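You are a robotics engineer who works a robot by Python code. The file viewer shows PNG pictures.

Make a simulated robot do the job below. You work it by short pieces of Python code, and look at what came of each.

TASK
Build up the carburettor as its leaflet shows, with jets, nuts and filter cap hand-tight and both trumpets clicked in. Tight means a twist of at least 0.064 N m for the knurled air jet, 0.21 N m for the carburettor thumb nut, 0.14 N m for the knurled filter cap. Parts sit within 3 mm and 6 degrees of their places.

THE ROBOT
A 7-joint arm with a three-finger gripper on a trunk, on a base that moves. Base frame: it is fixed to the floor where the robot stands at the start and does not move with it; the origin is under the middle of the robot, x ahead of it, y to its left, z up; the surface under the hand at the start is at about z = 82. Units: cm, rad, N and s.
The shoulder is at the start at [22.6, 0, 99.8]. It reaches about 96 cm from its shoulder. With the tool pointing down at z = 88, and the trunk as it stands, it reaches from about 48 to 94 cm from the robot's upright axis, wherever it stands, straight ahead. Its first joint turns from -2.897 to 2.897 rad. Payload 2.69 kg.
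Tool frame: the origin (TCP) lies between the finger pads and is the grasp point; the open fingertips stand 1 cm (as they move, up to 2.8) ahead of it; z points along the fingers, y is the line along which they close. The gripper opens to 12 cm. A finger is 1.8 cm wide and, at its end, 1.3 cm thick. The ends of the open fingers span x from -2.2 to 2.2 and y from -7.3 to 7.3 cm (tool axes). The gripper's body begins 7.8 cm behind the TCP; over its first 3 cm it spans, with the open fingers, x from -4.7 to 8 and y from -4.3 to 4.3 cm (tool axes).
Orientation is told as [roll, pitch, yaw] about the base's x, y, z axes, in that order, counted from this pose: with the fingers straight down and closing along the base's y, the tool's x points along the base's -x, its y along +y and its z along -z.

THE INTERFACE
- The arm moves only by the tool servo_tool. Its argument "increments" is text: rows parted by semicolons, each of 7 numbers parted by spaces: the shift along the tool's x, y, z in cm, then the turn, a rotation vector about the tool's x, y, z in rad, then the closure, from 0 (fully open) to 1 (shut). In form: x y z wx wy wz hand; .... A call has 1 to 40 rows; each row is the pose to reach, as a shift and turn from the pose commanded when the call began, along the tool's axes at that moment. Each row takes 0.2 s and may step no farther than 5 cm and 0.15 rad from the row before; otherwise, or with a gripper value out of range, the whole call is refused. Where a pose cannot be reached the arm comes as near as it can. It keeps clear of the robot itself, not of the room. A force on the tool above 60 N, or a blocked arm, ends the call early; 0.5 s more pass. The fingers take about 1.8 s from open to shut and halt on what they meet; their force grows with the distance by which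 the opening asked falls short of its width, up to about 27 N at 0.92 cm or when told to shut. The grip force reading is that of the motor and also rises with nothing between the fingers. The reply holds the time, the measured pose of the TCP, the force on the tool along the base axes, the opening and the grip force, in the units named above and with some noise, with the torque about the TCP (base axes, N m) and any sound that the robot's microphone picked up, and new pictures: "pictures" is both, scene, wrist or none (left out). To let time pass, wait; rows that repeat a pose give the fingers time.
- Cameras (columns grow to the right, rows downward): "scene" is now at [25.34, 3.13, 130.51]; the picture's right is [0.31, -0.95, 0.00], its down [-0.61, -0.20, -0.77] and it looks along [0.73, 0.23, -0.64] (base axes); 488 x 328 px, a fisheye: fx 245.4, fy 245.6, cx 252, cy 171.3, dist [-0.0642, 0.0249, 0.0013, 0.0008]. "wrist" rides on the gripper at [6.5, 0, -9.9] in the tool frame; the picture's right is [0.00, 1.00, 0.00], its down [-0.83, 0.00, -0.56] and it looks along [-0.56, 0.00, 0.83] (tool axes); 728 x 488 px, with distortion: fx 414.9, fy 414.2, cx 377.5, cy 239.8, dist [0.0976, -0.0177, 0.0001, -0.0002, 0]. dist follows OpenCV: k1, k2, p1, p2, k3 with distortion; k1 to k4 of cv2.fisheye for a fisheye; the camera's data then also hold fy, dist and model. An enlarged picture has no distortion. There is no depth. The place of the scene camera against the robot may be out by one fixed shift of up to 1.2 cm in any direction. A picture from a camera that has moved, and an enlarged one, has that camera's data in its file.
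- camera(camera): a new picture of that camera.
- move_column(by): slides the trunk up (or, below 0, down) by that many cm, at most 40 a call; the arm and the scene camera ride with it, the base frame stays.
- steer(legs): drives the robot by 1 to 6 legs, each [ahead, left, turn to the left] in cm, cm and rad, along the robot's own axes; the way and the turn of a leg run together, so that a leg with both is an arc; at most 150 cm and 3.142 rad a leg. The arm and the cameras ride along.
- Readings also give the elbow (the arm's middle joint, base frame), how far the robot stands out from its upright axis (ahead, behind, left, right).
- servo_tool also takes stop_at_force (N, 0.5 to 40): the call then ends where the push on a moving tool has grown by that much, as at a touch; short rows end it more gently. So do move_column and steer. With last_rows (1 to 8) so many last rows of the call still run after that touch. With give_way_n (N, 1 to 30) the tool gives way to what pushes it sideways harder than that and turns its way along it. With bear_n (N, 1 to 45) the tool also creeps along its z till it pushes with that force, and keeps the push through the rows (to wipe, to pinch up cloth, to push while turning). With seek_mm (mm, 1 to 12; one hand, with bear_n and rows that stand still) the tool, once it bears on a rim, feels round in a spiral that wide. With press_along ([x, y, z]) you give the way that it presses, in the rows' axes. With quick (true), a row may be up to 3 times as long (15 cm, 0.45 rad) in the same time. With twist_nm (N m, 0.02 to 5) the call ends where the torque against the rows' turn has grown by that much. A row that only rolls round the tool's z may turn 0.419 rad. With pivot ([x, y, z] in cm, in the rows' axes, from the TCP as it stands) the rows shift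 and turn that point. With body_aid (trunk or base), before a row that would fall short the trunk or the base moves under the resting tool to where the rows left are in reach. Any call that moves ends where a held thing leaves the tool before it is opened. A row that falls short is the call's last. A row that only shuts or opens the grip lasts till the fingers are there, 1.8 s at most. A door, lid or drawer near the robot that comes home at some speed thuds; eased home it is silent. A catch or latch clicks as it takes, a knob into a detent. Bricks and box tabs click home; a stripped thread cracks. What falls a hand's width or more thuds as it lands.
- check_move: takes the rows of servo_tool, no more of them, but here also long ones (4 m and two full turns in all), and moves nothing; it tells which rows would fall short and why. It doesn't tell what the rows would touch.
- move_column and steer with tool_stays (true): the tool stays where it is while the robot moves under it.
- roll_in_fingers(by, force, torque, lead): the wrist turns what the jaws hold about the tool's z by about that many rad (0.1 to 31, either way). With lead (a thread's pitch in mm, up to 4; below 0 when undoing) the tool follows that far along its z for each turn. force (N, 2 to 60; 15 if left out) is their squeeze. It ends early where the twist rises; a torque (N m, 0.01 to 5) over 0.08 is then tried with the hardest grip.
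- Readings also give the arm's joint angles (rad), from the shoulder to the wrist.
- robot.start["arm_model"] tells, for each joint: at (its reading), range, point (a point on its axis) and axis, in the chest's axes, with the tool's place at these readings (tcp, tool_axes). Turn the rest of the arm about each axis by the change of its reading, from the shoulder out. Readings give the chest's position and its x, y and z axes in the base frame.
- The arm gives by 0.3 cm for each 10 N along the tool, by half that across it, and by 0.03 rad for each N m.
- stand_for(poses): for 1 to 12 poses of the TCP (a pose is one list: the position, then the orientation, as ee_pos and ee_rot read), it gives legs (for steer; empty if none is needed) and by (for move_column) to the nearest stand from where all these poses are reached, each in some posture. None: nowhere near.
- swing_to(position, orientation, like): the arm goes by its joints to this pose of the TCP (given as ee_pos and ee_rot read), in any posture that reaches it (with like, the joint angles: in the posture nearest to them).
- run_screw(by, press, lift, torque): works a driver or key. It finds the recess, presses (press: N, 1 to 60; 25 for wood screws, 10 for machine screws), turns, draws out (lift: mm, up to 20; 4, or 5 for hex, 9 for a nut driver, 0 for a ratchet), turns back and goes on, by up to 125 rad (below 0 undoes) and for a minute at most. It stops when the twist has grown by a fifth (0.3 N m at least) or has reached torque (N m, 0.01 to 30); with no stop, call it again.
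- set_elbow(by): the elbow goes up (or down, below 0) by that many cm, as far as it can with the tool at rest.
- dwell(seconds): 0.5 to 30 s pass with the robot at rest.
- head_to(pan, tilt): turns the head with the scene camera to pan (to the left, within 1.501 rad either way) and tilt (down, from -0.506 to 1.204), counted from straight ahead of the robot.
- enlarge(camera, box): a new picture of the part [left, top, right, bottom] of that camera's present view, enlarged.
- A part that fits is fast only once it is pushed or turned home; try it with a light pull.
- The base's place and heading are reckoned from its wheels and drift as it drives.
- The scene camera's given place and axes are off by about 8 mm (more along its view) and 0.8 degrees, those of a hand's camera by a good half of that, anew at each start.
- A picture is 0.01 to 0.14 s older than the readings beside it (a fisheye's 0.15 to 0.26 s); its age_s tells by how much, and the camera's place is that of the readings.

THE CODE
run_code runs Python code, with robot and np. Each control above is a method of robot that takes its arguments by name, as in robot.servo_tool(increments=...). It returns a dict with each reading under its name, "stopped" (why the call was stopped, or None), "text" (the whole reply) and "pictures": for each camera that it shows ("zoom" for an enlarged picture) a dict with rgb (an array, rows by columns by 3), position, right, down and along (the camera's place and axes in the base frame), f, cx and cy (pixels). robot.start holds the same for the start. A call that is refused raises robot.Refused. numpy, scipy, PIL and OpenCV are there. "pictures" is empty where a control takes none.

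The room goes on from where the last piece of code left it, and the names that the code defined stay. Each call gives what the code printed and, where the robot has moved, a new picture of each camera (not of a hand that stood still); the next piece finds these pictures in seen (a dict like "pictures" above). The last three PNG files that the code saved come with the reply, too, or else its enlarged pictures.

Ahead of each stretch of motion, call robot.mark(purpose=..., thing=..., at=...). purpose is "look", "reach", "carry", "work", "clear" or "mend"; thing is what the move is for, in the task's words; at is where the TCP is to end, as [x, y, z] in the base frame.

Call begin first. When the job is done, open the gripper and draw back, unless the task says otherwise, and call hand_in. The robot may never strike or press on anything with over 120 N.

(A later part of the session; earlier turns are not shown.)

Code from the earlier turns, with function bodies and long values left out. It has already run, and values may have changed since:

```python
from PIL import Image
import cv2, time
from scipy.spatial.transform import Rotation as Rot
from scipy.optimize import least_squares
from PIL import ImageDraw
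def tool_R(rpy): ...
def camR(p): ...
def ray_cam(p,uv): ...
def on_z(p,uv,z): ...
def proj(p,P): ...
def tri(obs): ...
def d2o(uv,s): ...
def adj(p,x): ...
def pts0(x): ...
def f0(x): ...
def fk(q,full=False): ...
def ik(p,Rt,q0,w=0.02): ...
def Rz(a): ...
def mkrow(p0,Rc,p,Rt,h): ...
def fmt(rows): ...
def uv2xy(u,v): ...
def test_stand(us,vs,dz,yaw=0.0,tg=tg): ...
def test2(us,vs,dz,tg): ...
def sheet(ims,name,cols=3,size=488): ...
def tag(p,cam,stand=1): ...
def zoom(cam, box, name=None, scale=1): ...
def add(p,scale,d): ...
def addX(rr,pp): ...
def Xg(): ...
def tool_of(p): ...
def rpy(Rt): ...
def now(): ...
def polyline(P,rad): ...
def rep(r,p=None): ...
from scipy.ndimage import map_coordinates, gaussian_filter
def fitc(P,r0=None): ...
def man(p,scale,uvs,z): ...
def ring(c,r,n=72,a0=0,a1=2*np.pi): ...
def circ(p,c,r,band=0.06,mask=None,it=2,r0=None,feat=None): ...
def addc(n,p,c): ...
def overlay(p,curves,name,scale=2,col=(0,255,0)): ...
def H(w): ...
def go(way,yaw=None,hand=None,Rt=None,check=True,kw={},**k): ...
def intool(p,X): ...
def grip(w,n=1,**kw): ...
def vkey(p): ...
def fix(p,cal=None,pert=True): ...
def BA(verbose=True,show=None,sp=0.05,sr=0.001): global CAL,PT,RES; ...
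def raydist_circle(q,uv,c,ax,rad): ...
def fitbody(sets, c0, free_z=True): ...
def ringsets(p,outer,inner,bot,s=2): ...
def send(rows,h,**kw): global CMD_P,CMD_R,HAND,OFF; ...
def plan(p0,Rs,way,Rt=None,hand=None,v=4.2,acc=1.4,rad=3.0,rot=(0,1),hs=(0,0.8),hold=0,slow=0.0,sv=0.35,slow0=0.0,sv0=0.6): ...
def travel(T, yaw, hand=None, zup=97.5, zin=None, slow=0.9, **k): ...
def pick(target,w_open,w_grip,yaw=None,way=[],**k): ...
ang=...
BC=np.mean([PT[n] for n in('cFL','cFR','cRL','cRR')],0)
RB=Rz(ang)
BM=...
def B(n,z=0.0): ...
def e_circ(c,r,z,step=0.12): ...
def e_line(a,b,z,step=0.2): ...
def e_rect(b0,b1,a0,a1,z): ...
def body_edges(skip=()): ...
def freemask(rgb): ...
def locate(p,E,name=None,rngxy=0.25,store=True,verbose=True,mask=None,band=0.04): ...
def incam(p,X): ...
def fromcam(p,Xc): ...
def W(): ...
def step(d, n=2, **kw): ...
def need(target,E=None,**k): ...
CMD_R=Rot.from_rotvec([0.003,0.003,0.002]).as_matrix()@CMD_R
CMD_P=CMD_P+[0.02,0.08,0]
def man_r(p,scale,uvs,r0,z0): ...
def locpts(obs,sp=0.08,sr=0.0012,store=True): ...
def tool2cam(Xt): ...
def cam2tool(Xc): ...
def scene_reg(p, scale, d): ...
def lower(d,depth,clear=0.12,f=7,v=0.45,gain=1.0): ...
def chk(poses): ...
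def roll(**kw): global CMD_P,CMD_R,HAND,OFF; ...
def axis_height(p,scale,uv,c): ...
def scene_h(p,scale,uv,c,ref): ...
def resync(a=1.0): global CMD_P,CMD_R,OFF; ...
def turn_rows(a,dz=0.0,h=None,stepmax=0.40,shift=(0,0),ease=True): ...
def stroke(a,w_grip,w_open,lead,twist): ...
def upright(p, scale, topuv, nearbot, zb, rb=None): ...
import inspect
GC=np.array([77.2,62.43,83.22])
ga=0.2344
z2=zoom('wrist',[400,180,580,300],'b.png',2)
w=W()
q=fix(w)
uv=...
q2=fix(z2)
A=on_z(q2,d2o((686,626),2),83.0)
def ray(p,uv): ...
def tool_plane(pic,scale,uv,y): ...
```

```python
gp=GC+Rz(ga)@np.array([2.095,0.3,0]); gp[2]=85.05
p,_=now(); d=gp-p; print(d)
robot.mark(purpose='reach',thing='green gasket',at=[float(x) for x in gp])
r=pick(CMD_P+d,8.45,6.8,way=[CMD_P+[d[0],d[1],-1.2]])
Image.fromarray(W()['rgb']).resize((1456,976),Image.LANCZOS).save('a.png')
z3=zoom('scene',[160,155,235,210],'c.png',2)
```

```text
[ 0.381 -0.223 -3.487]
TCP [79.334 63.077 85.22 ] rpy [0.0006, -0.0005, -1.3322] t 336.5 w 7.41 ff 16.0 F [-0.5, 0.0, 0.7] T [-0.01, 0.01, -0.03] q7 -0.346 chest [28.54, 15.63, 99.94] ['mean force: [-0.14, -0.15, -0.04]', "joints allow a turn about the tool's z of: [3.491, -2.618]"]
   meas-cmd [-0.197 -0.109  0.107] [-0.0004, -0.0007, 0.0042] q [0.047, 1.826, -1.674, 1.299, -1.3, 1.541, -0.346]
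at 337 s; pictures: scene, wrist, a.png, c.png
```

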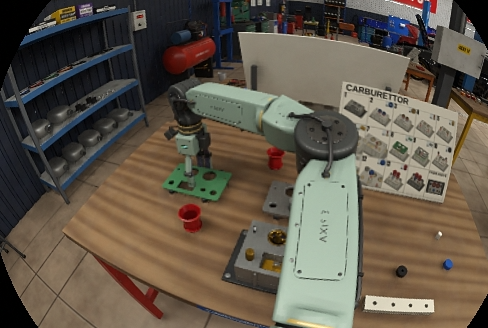

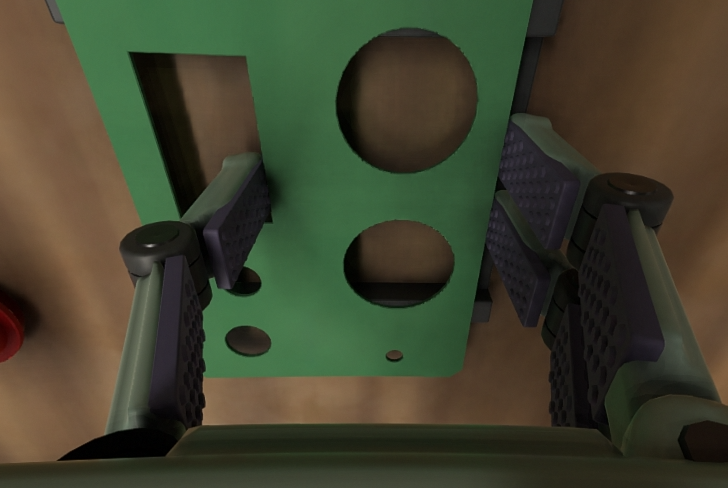

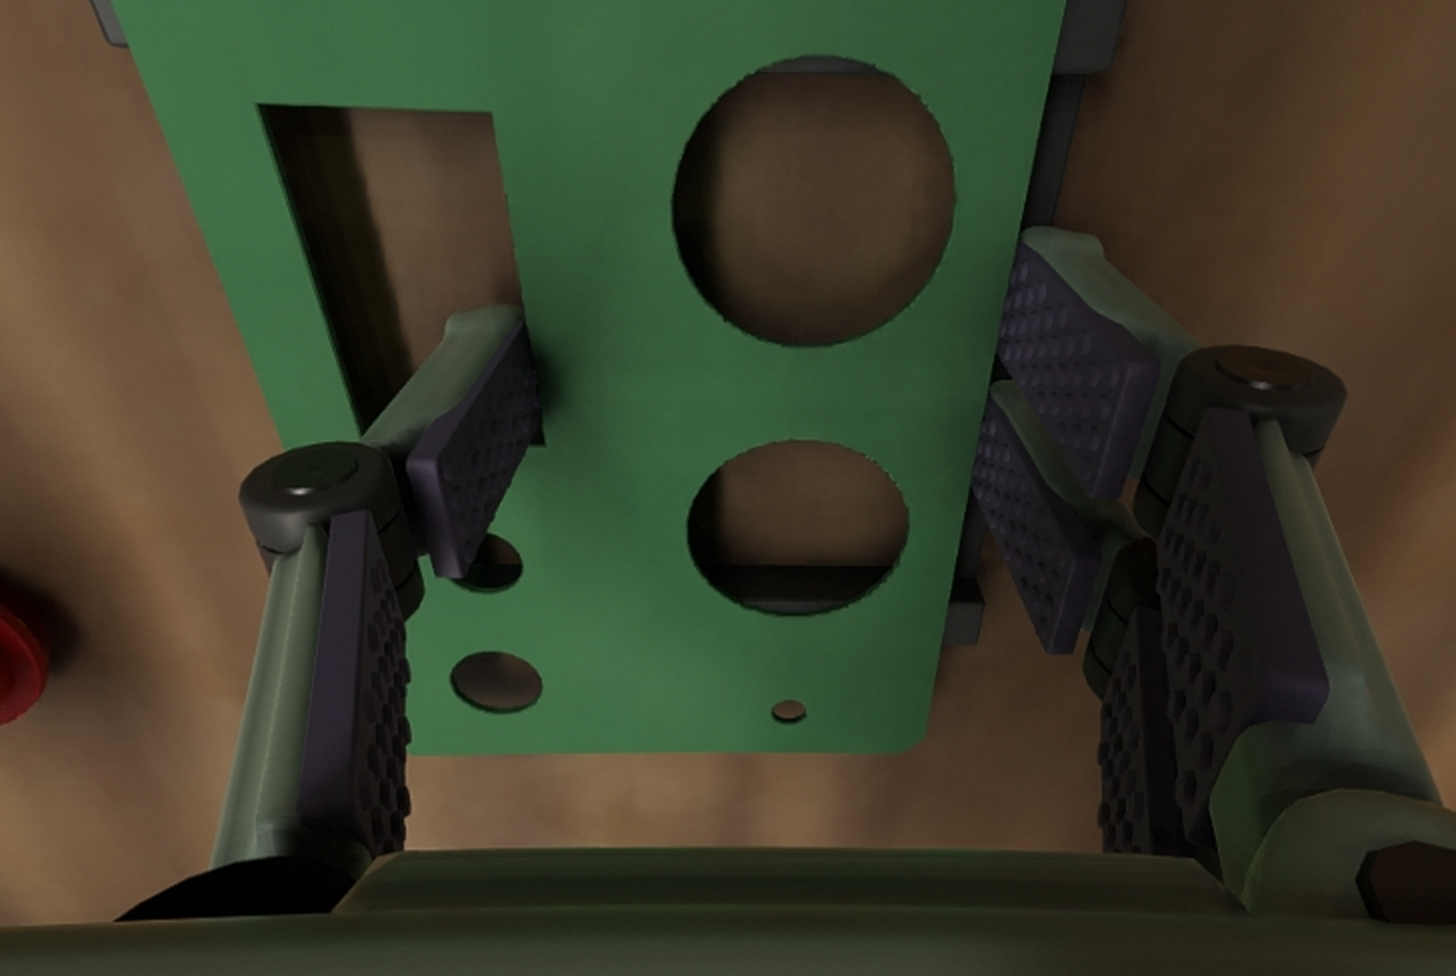

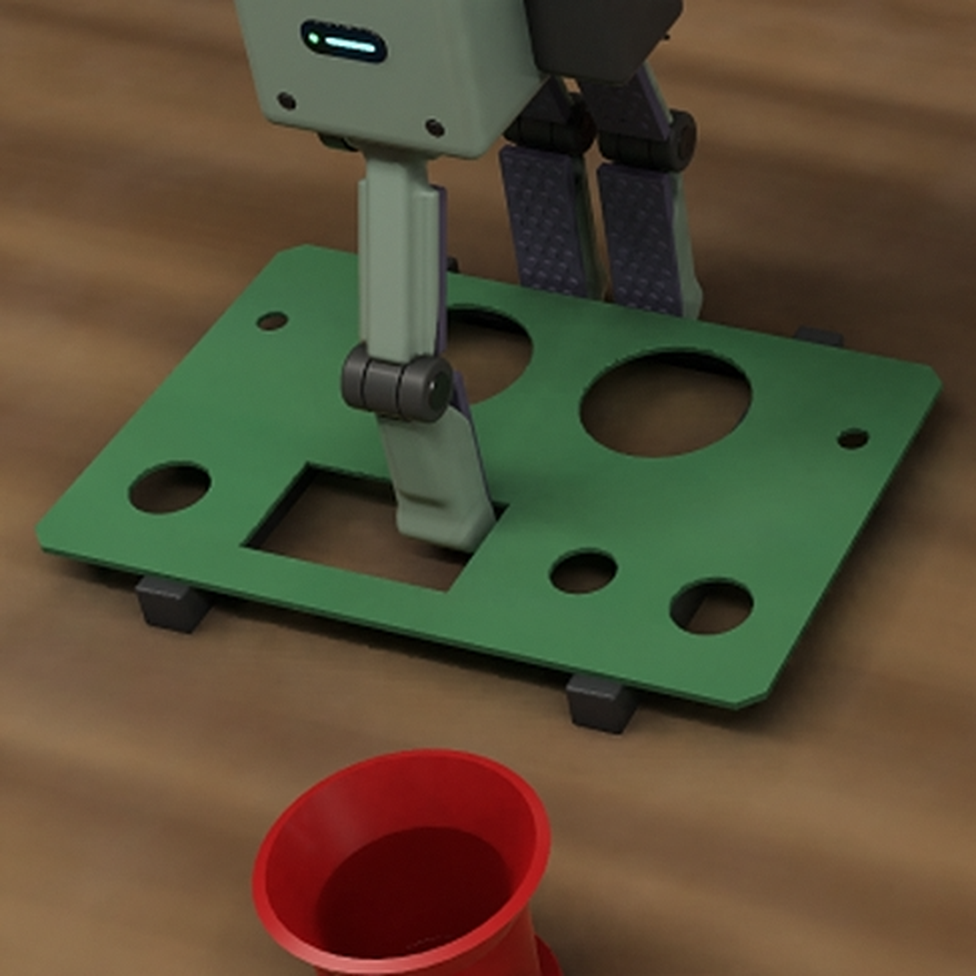

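```python
def fitobj(pics,E,Rm,tm,band=0.06,name=None,maskf=None,prior=(0.3,0.03),iters=4,thr=0.15,verbose=True):
    # E: dict of (points, normals) in the object's frame; Rm,tm: first guess of its pose (base frame). Cameras are taken as they read.
    P=np.concatenate([v[0] for v in E.values()]); Nn=np.concatenate([v[1] for v in E.values()]); lab=np.concatenate([[k]*len(v[0]) for k,v in E.items()])
    pre=[]
    for p in pics:
        img=np.sqrt(p['rgb'].astype(float)); Gx=np.stack([gaussian_filter(img[...,k],0.8,order=(0,1)) for k in range(3)]); Gy=np.stack([gaussian_filter(img[...,k],0.8,order=(1,0)) for k in range(3)])
        pre.append((fix(p,pert=False),Gx,Gy,np.ones(img.shape[:2],bool) if maskf is None else maskf(p)))
    x=np.zeros(6)
    pose=lambda x:(Rot.from_rotvec(x[3:]).as_matrix()@Rm,tm+x[:3])
    for it in range(iters):
        R_,t_=pose(x); Pw=P@R_.T+t_; Nw=Nn@R_.T; obs=[]; bd=band if it<2 else band*0.6
        for q,Gx,Gy,fm in pre:
            Hh,Ww=fm.shape; c=(Pw-q['position'])@camR(q); idx=np.where((c[:,2]>3)&(np.abs(c[:,0]/c[:,2])<1.0)&(np.abs(c[:,1]/c[:,2])<0.75))[0]
            if len(idx)<2: continue
            uv=proj(q,Pw[idx]); ok=(uv[:,0]>10)&(uv[:,0]<Ww-11)&(uv[:,1]>10)&(uv[:,1]<(Hh-11 if 'dist' not in q else 420)); idx,uv=idx[ok],uv[ok]
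            ok=fm[uv[:,1].astype(int),uv[:,0].astype(int)]; idx,uv=idx[ok],uv[ok]
            if len(idx)<2: continue
            tg_=proj(q,Pw[idx]+0.01*np.cross(R_[:,2],Nw[idx]))-uv; n2=np.c_[tg_[:,1],-tg_[:,0]]; n2/=np.linalg.norm(n2,axis=1,keepdims=True)
            sc=np.abs(((proj(q,Pw[idx]+0.01*Nw[idx])-uv)*n2).sum(1))/0.01
            t=np.linspace(-1,1,33)[None]*np.maximum(bd*sc,1.5)[:,None]; U=uv[:,None]+t[...,None]*n2[:,None]; cc=[U[...,1],U[...,0]]
            g=np.sqrt(sum((map_coordinates(Gx[k],cc,order=1)*n2[:,None,0]+map_coordinates(Gy[k],cc,order=1)*n2[:,None,1])**2 for k in range(3)))
            k=g.argmax(1); gm=g.max(1); good=(k>0)&(k<32)&(gm>thr); w_=np.maximum(g-0.75*gm[:,None],0); tt=(w_*t).sum(1)/np.maximum(w_.sum(1),1e-9)
            if good.sum()>1: obs.append((q,idx[good],(uv+tt[:,None]*n2)[good],n2[good],sc[good]))
        def fr(x):
            R_,t_=pose(x); Pw=P@R_.T+t_
            return np.concatenate([((proj(q,Pw[i])-u)*n).sum(1)/s/0.015 for q,i,u,n,s in obs]+[x[:3]/prior[0],x[3:]/prior[1]])
        x=least_squares(fr,x,loss='cauchy',f_scale=1.0,x_scale=[.1,.1,.1,.01,.01,.01]).x
    res=fr(x)[:-6]*0.015; ii=np.concatenate([o[1] for o in obs]); R_,t_=pose(x)
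    if verbose: print('fit t',t_.round(3),'rpy',Rot.from_matrix(R_).as_euler('xyz').round(4).tolist(),{k:(int((lab[ii]==k).sum()),round(float(np.median(np.abs(res[lab[ii]==k]))),3)) for k in E if (lab[ii]==k).any()})
    if name:
        im=Image.fromarray(pics[0]['rgb']); im=im.resize((im.width*2,im.height*2),Image.LANCZOS); D=ImageDraw.Draw(im)
        for u,v in (proj(pre[0][0],(P@R_.T+t_)[obs[0][1]])+0.5)*2-0.5: D.ellipse([u-1,v-1,u+1,v+1],fill=(255,0,255))
        im.save(name)
    return R_,t_
def cat(v): return (np.concatenate([a for a,b in v]),np.concatenate([b for a,b in v]))
EG={'boreR':cat([e_circ((2.85,-2.9),2.05,0)]),'boreL':cat([e_circ((2.85,2.9),2.05,0)]),'studR':cat([e_circ((2.85,-7.7),0.39,0)]),'jetR':cat([e_circ((-3.27,-6.8),1.0,0)]),
    'win':cat(e_rect(-4.55,-1.55,-1.0,4.2,0)),'front':e_line((-5.87,-8.4),(-5.87,8.4),0),'rear':e_line((5.87,-8.4),(5.87,8.4),0),'right':e_line((-5.3,-9.0),(5.3,-9.0),0)}
def nofing(p):
    # green gasket near, purple pads away
    f=gaussian_filter(p['rgb'].astype(float),(1,1,0)); R_,G_,B_=f[...,0],f[...,1],f[...,2]
    gr=(G_>R_*1.45)&(G_>B_*1.3); bad=(B_>G_*1.12)&(R_>G_*1.03)|((G_>R_*1.06)&(G_>B_*1.03)&(G_<R_*1.3))
    bad=cv2.morphologyEx(bad.astype(np.uint8),cv2.MORPH_OPEN,np.ones((5,5),np.uint8))
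    return (cv2.dilate(gr.astype(np.uint8),np.ones((9,9),np.uint8))>0)&~(cv2.dilate(bad,np.ones((11,11),np.uint8))>0)
t0=GC+Rz(ga)@np.array([-0.11,0.02,-0.02])
Rg,tg0=fitobj([W()],EG,Rz(ga),t0,band=0.25,maskf=nofing)
Rg,tg0=fitobj([W()],EG,Rg,tg0,band=0.08,maskf=nofing,name='a.png')
p,Rt=now(); print('in tool',Rt.T@(tg0-p),Rot.from_matrix(Rt.T@Rg).as_euler('xyz'))
```

```text
fit t [77.226 62.356 83.348] rpy [-0.0031, 0.0019, 0.2382] {'boreR': (107, 0.009), 'boreL': (107, 0.006), 'studR': (24, 0.025), 'jetR': (52, 0.085), 'win': (64, 0.008), 'front': (30, 0.005), 'rear': (44, 0.003), 'right': (52, 0.005)}
fit t [77.226 62.357 83.348] rpy [-0.0031, 0.002, 0.2381] {'boreR': (103, 0.009), 'boreL': (107, 0.006), 'studR': (24, 0.02), 'jetR': (16, 0.056), 'win': (64, 0.008), 'front': (30, 0.005), 'rear': (44, 0.003), 'right': (52, 0.004)}
in tool [-0.201 -2.22   1.871] [ 3.139 -0.003  1.571]
at 337 s; pictures: a.png
```

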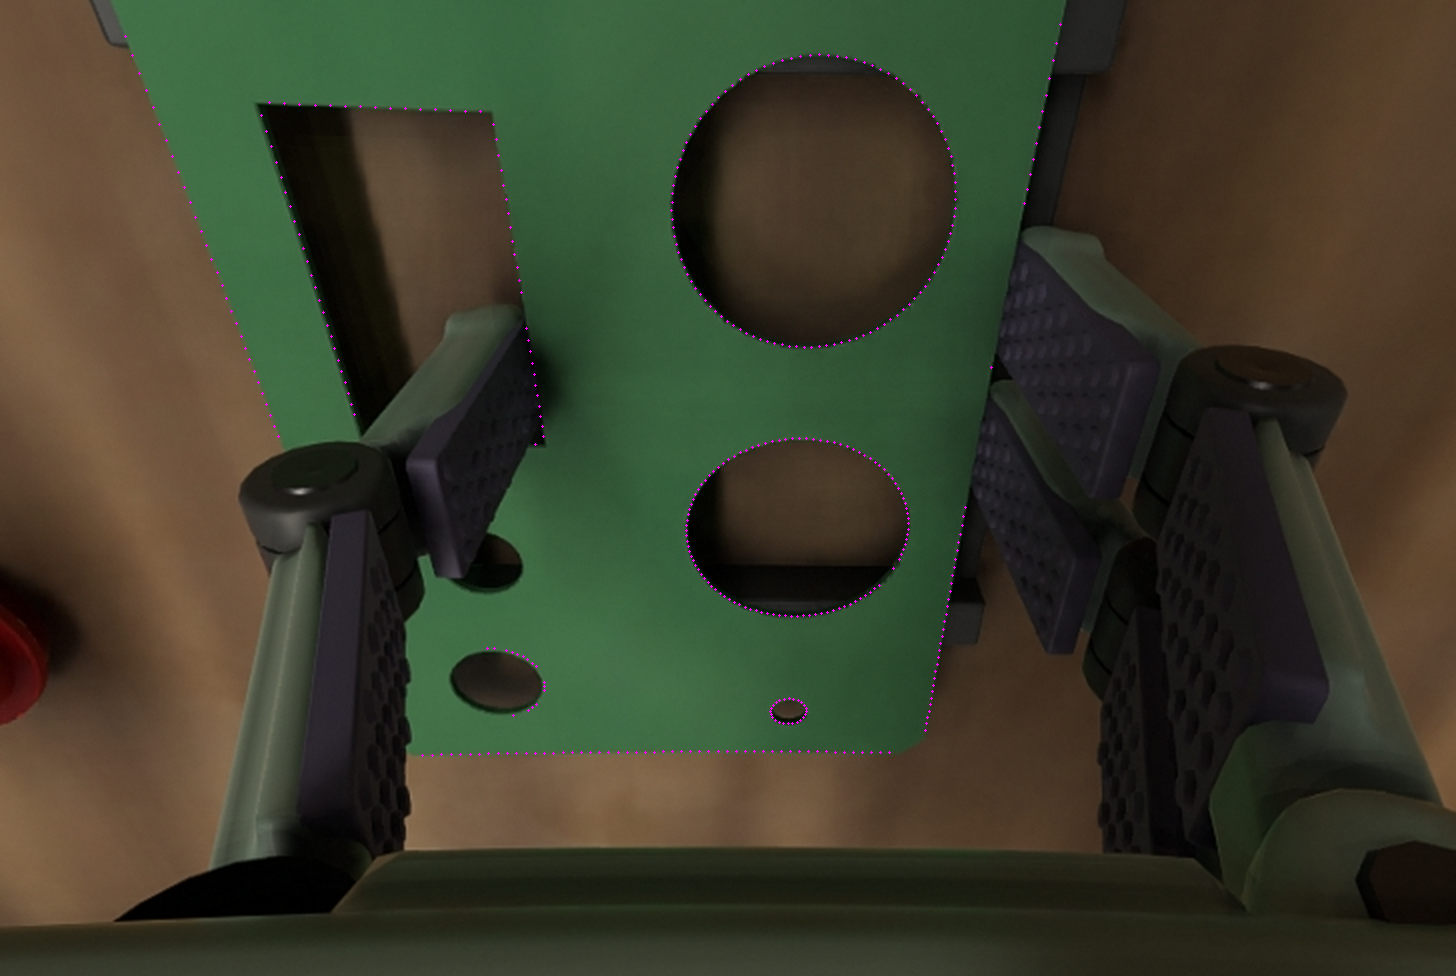

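```python
p,Rt=now(); Rgt=Rt.T@Rg; tgt=Rt.T@(tg0-p)
yw=ang-np.pi/2-0.002
T=np.r_[BC[:2],91.95]-tool_R([0,0,yw])@tgt; print(T)
robot.mark(purpose='carry',thing='green gasket',at=[float(T[0]),float(T[1]),91.3])
r=travel(T,yw,zup=96.5,zin=96.5,slow0=1.0,v=3.6,acc=1.0,rad=2.5)
Image.fromarray(W()['rgb']).resize((1456,976),Image.LANCZOS).save('a.png')
z3=zoom('scene',[222,205,350,300],'c.png',2)
```

```text
[67.721 29.47  93.821]
TCP [67.584 29.268 93.701] rpy [-0.0012, -0.0006, -1.3342] t 341.0 w 7.41 ff 16.6 F [0.2, -0.4, -0.1] T [-0.02, -0.02, -0.05] q7 -0.274 chest [28.54, 15.64, 99.92] ["joints allow a turn about the tool's z of: [1.222, -2.793]"]
   meas-cmd [-0.137 -0.202 -0.12 ] [-0.0009, 0.0011, 0.0043] q [1.086, 1.831, -1.129, 2.299, -1.079, 1.709, -0.274]
at 341 s; pictures: scene, wrist, a.png, c.png
```

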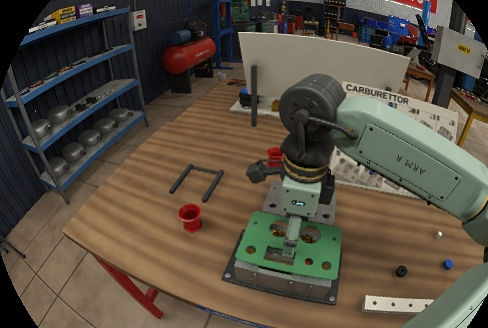

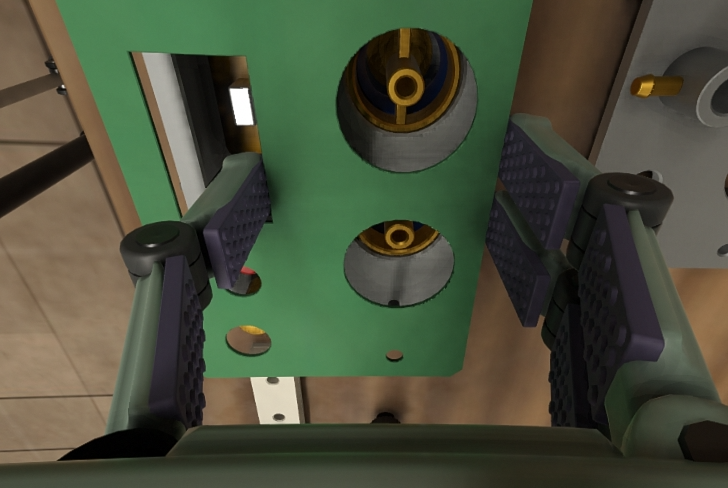

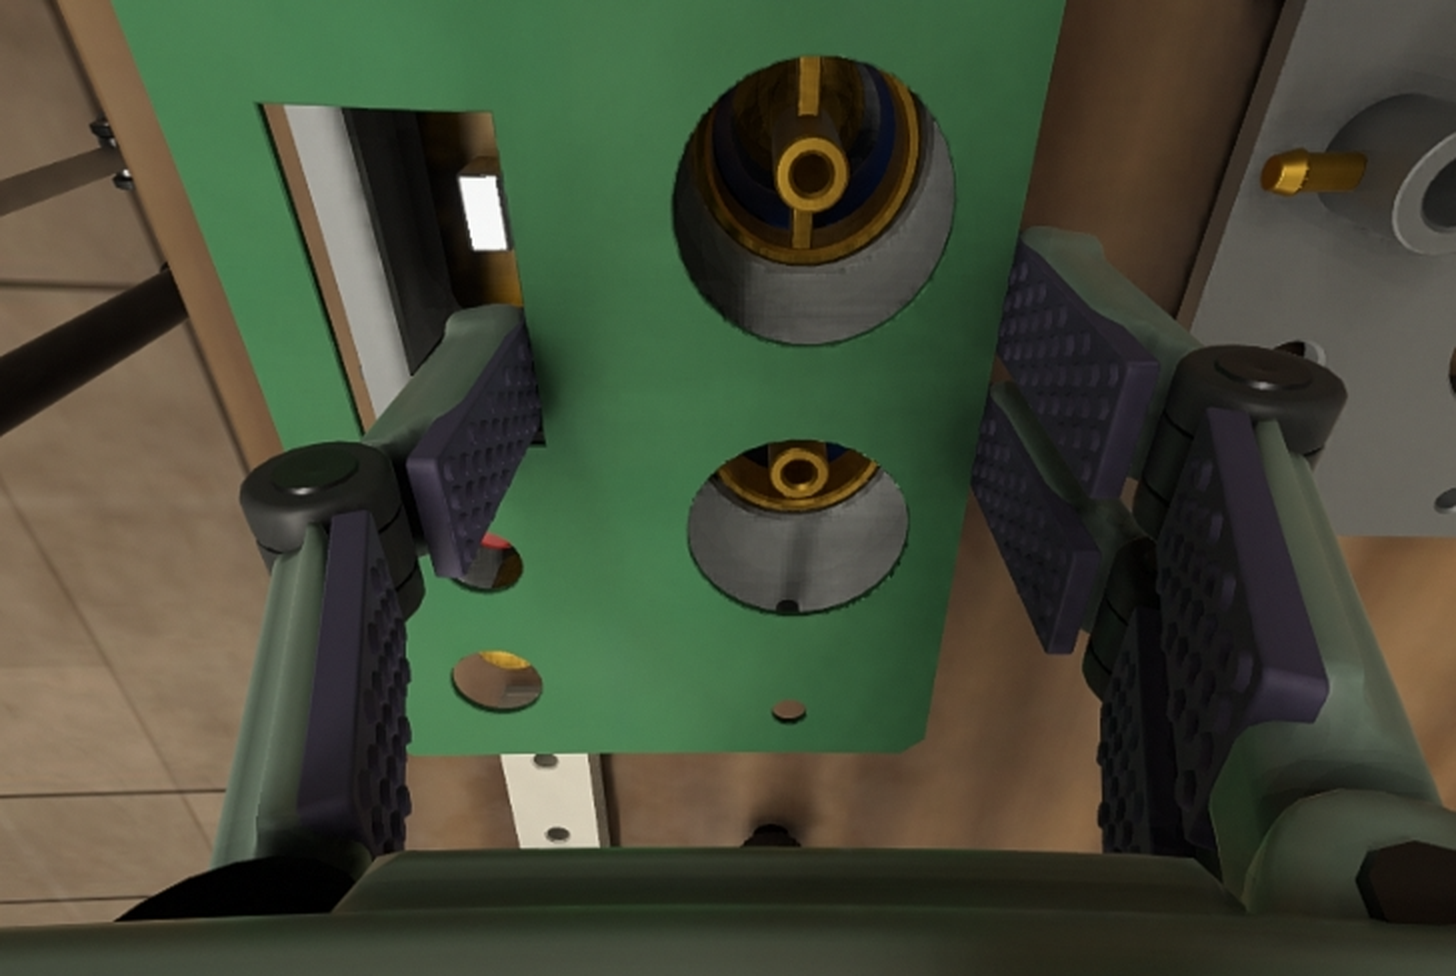

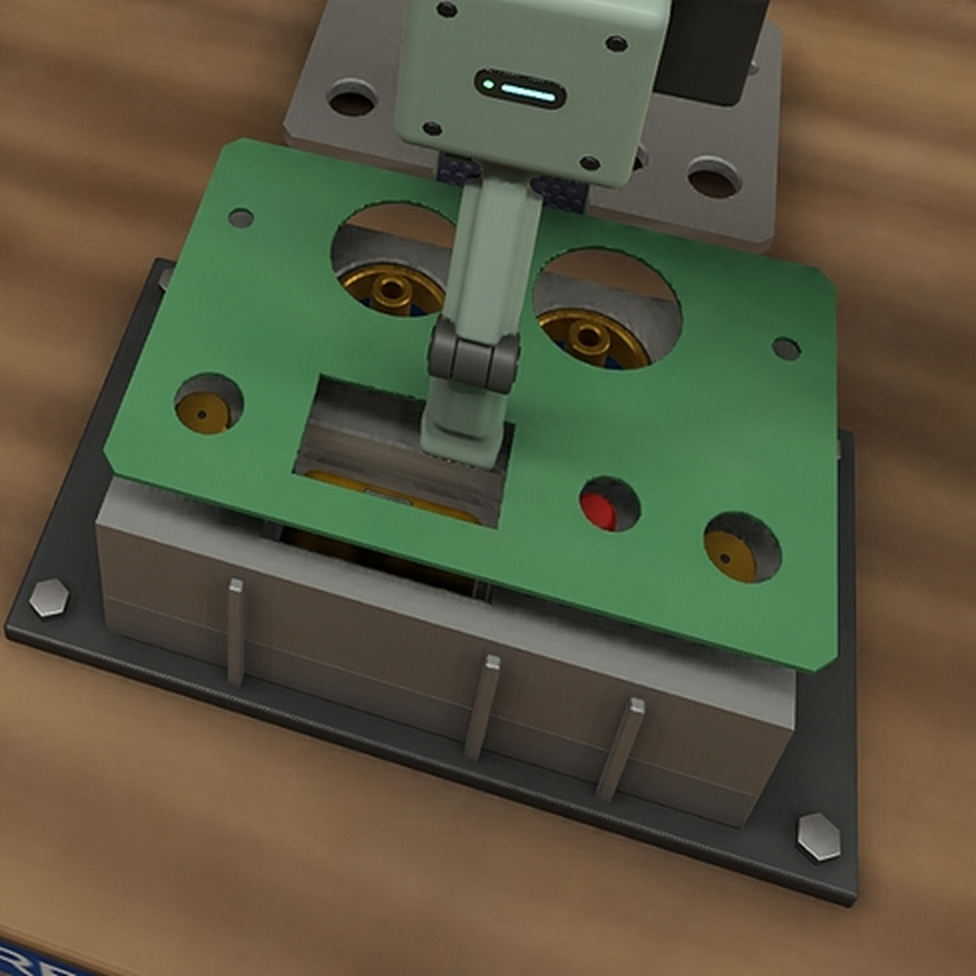

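```python
def body_local(skip=()):
    E=body_edges(skip); return {k:((a-BC)@RB,b@RB) for k,(a,b) in E.items()}
def gmask(p):
    m=freemask(p['rgb']); return m
p,Rt=now()
Rg,tg1=fitobj([W()],EG,Rt@Rgt,p+Rt@tgt,band=0.08,maskf=nofing)
print('in tool',Rt.T@(tg1-p),tgt)
zA=zoom('wrist',[325,20,490,180],'b.png',2); zB=zoom('wrist',[335,210,465,315],'c.png',2); zC=zoom('wrist',[110,40,290,230],'a.png',2)
EL=body_local(skip=('wellR','wellL','pump'))
```

```text
fit t [65.47  28.543 91.83 ] rpy [-0.0033, 0.0049, 0.2356] {'boreR': (97, 0.008), 'boreL': (89, 0.006), 'studR': (24, 0.01), 'jetR': (24, 0.043), 'win': (57, 0.005), 'front': (30, 0.003), 'rear': (49, 0.003), 'right': (50, 0.006)}
in tool [-0.209 -2.223  1.873] [-0.201 -2.22   1.871]
at 341 s; pictures: b.png, c.png, a.png
```

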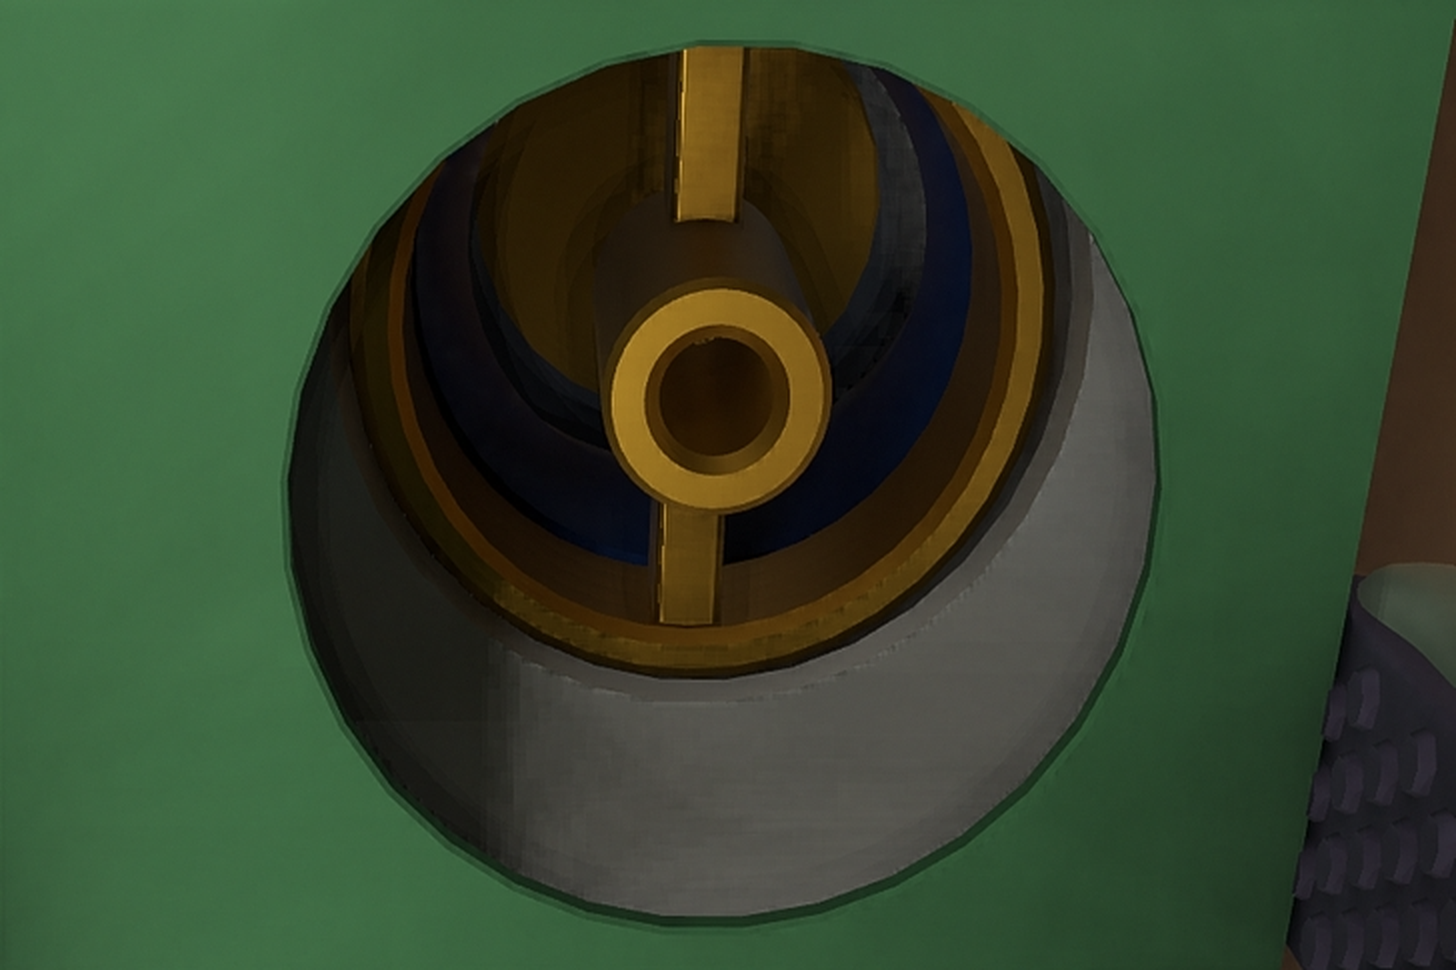

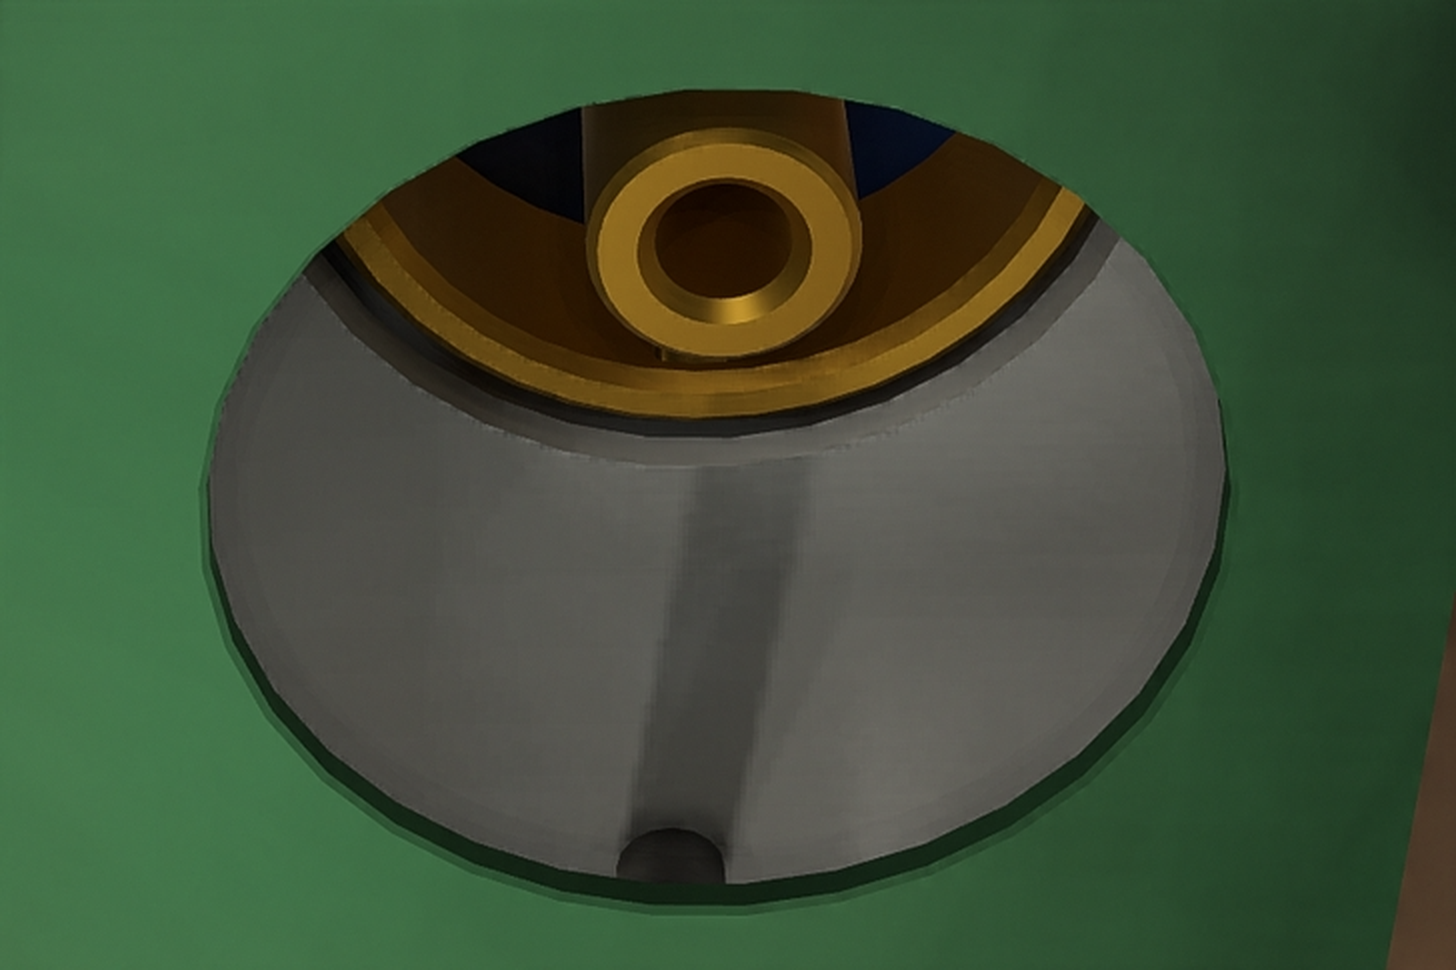

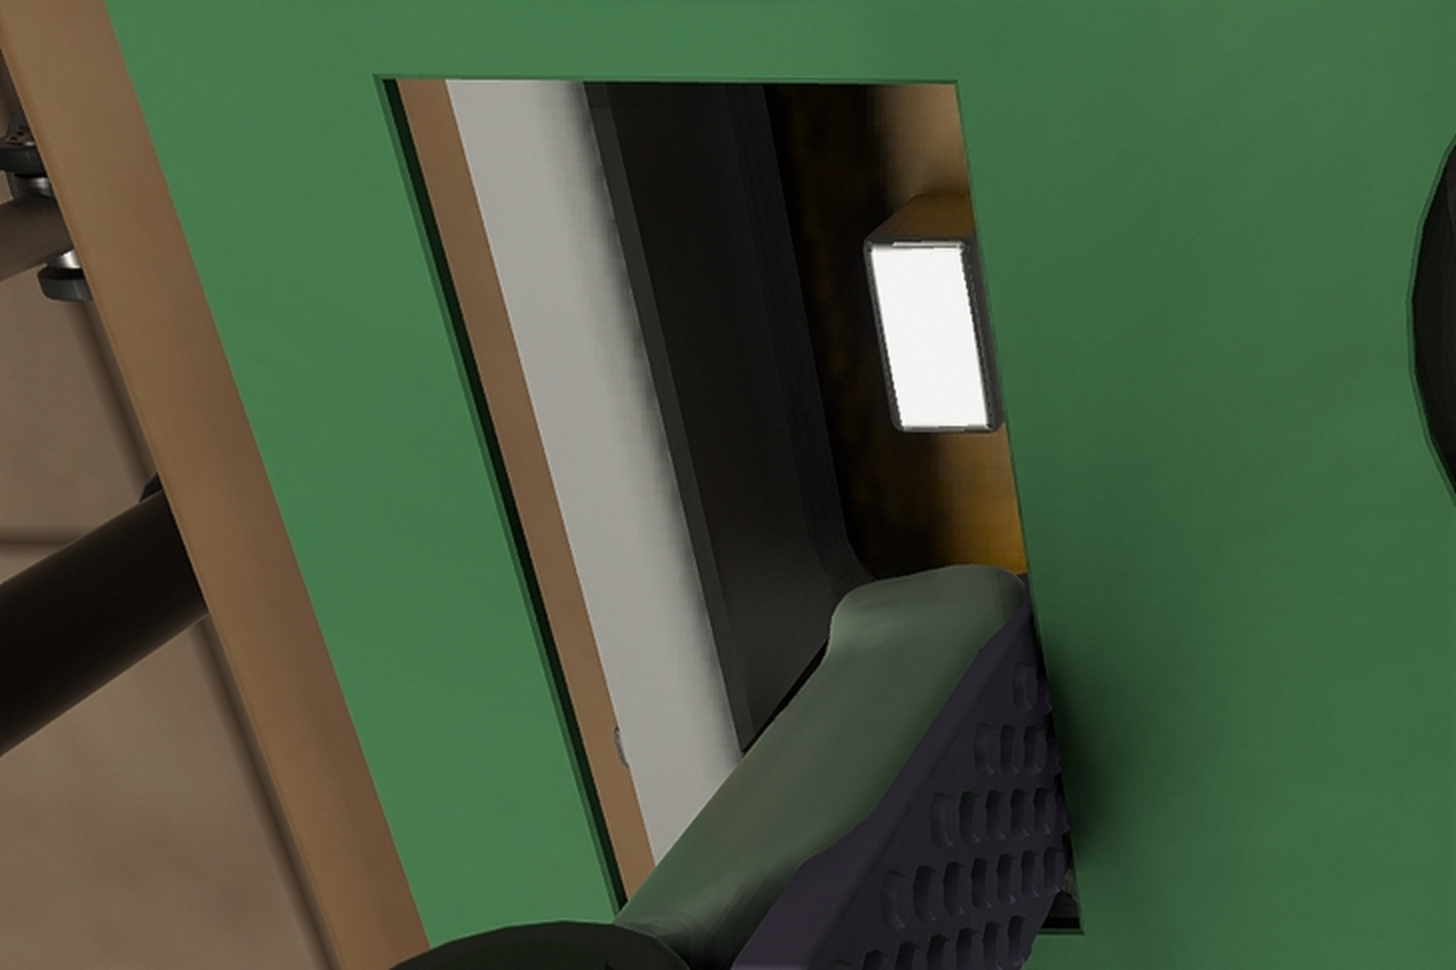

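```python
def fitman(obs,t0,a0,sz=0.15,st=0.002):
    # obs: (pic,scale,uvs,kind,params) ; kind 'c': (b,a,r,z) circle ; 'b': (b,z) line ; 'a': (a,z) line
    def f(x):
        R_=Rot.from_rotvec([x[4],x[5],0]).as_matrix()@Rz(a0+x[3]); t=t0+x[:3]; r=[]
        for pic,s,uvs,kind,pr in obs:
            q=fix(pic,pert=False); o=R_.T@(q['position']-t); dd=ray(q,d2o(uvs,s))@R_; P=o+dd*((pr[-1]-o[2])/dd[:,2])[:,None]
            r+=list({'c':lambda:np.linalg.norm(P[:,:2]-pr[:2],axis=1)-pr[2],'b':lambda:P[:,0]-pr[0],'a':lambda:P[:,1]-pr[0]}[kind]())
        return np.r_[np.array(r)/0.012,x[2]/sz,x[4:]/st]
    s=least_squares(f,np.zeros(6),loss='soft_l1',x_scale=[.1]*3+[.003]*3); x=s.x
    print('body',(t0+x[:3]).round(3),'ang %.4f'%(a0+x[3]),'tilt',x[4:].round(4).tolist(),'res',(s.fun[:-3]*0.012).round(2))
    return Rot.from_rotvec([x[4],x[5],0]).as_matrix()@Rz(a0+x[3]),t0+x[:3]
obs=[(zA,2,[(1091,240),(1083,380),(1040,505),(970,595),(880,660),(780,693),(660,700),(560,675),(505,645)],'c',(2.85,2.9,2.15,0)),
(zB,2,[(305,275),(400,375),(500,433),(600,460),(690,467),(800,458),(900,430),(1000,370),(1075,300),(1122,238)],'c',(2.85,-2.9,2.15,0)),
(zB,2,[(672,828),(617,870),(725,870),(635,838),(712,842)],'c',(2.85,-7.7,0.3,0)),
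(zC,2,[(447,82),(655,865)],'b',(-5.85,0)),(zC,2,[(583,85),(725,690)],'b',(-4.93,0))]
Rb,tb=fitman(obs,BC,ang)
def holes(Rg,tg,Rb,tb):
    out={}
    for n in ('studR','studL'):
        X=Rg@np.r_[BM[n],0]+tg; S_=Rb@np.r_[BM[n],1.9]+tb; out[n]=(S_-X); print(n,'need (b,a,z)',(RB.T@(S_-X)).round(3))
    return out
hh=holes(Rg,tg1,Rb,tb)
```

```text
body [65.525 28.799 88.831] ang 0.2328 tilt [-0.0009, -0.0001] res [-0.02 -0.01  0.02  0.03  0.02 -0.01 -0.01 -0.   -0.01 -0.01 -0.    0.01 -0.   -0.01 -0.    0.01 -0.01 -0.02 -0.01 -0.   -0.02 -0.01 -0.01 -0.01  0.01  0.01
 -0.02 -0.02]
studR need (b,a,z) [ 0.092  0.231 -1.105]
studL need (b,a,z) [ 0.135  0.231 -1.067]
at 341 s; pictures: none, as the robot has not moved
```

```python
d=(hh['studR']+hh['studL'])/2
yw2=rpy(CMD_R)[2]-0.0028
piv=(Rz(-0.0028)-np.eye(3))@(now()[0]-(tg1+Rg@[2.85,0,0]))
robot.mark(purpose='carry',thing='green gasket',at=[67.65,29.5,91.3])
l=np.r_[d[:2]+piv[:2],0]
r=go([CMD_P+l+[0,0,-0.2],CMD_P+l+[0,0,-0.65]],yaw=yw2,v=0.35,acc=0.3,rad=0.05,rot=(0,0.5))
p,Rt=now()
Rg,tg1=fitobj([W()],EG,Rt@Rgt,p+Rt@tgt,band=0.08,maskf=nofing)
print('in tool',Rt.T@(tg1-p),tgt)
zA=zoom('wrist',[325,20,490,180],'b.png',2); zB=zoom('wrist',[335,210,465,315],'c.png',2); zC=zoom('wrist',[110,40,290,230],'a.png',2)
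```

```text
TCP [67.789 29.743 93.136] rpy [-0.0024, 0.0001, -1.3346] t 341.9 w 7.41 ff 15.6 F [-1.0, -1.1, -0.7] T [0.01, 0.0, -0.02] q7 -0.267 chest [28.55, 15.64, 99.92] ["joints allow a turn about the tool's z of: [1.396, -2.793]"]
   meas-cmd [ 0.011  0.02  -0.035] [-0.0004, 0.0024, 0.0066] q [1.073, 1.829, -1.148, 2.3, -1.096, 1.696, -0.267]
fit t [65.671 29.015 91.265] rpy [-0.0024, 0.0054, 0.2358] {'boreR': (99, 0.008), 'boreL': (92, 0.006), 'studR': (24, 0.016), 'jetR': (20, 0.055), 'win': (38, 0.005), 'front': (30, 0.002), 'rear': (48, 0.004), 'right': (52, 0.007)}
in tool [-0.212 -2.225  1.876] [-0.201 -2.22   1.871]
at 342 s; pictures: scene, wrist, b.png, c.png, a.png
```

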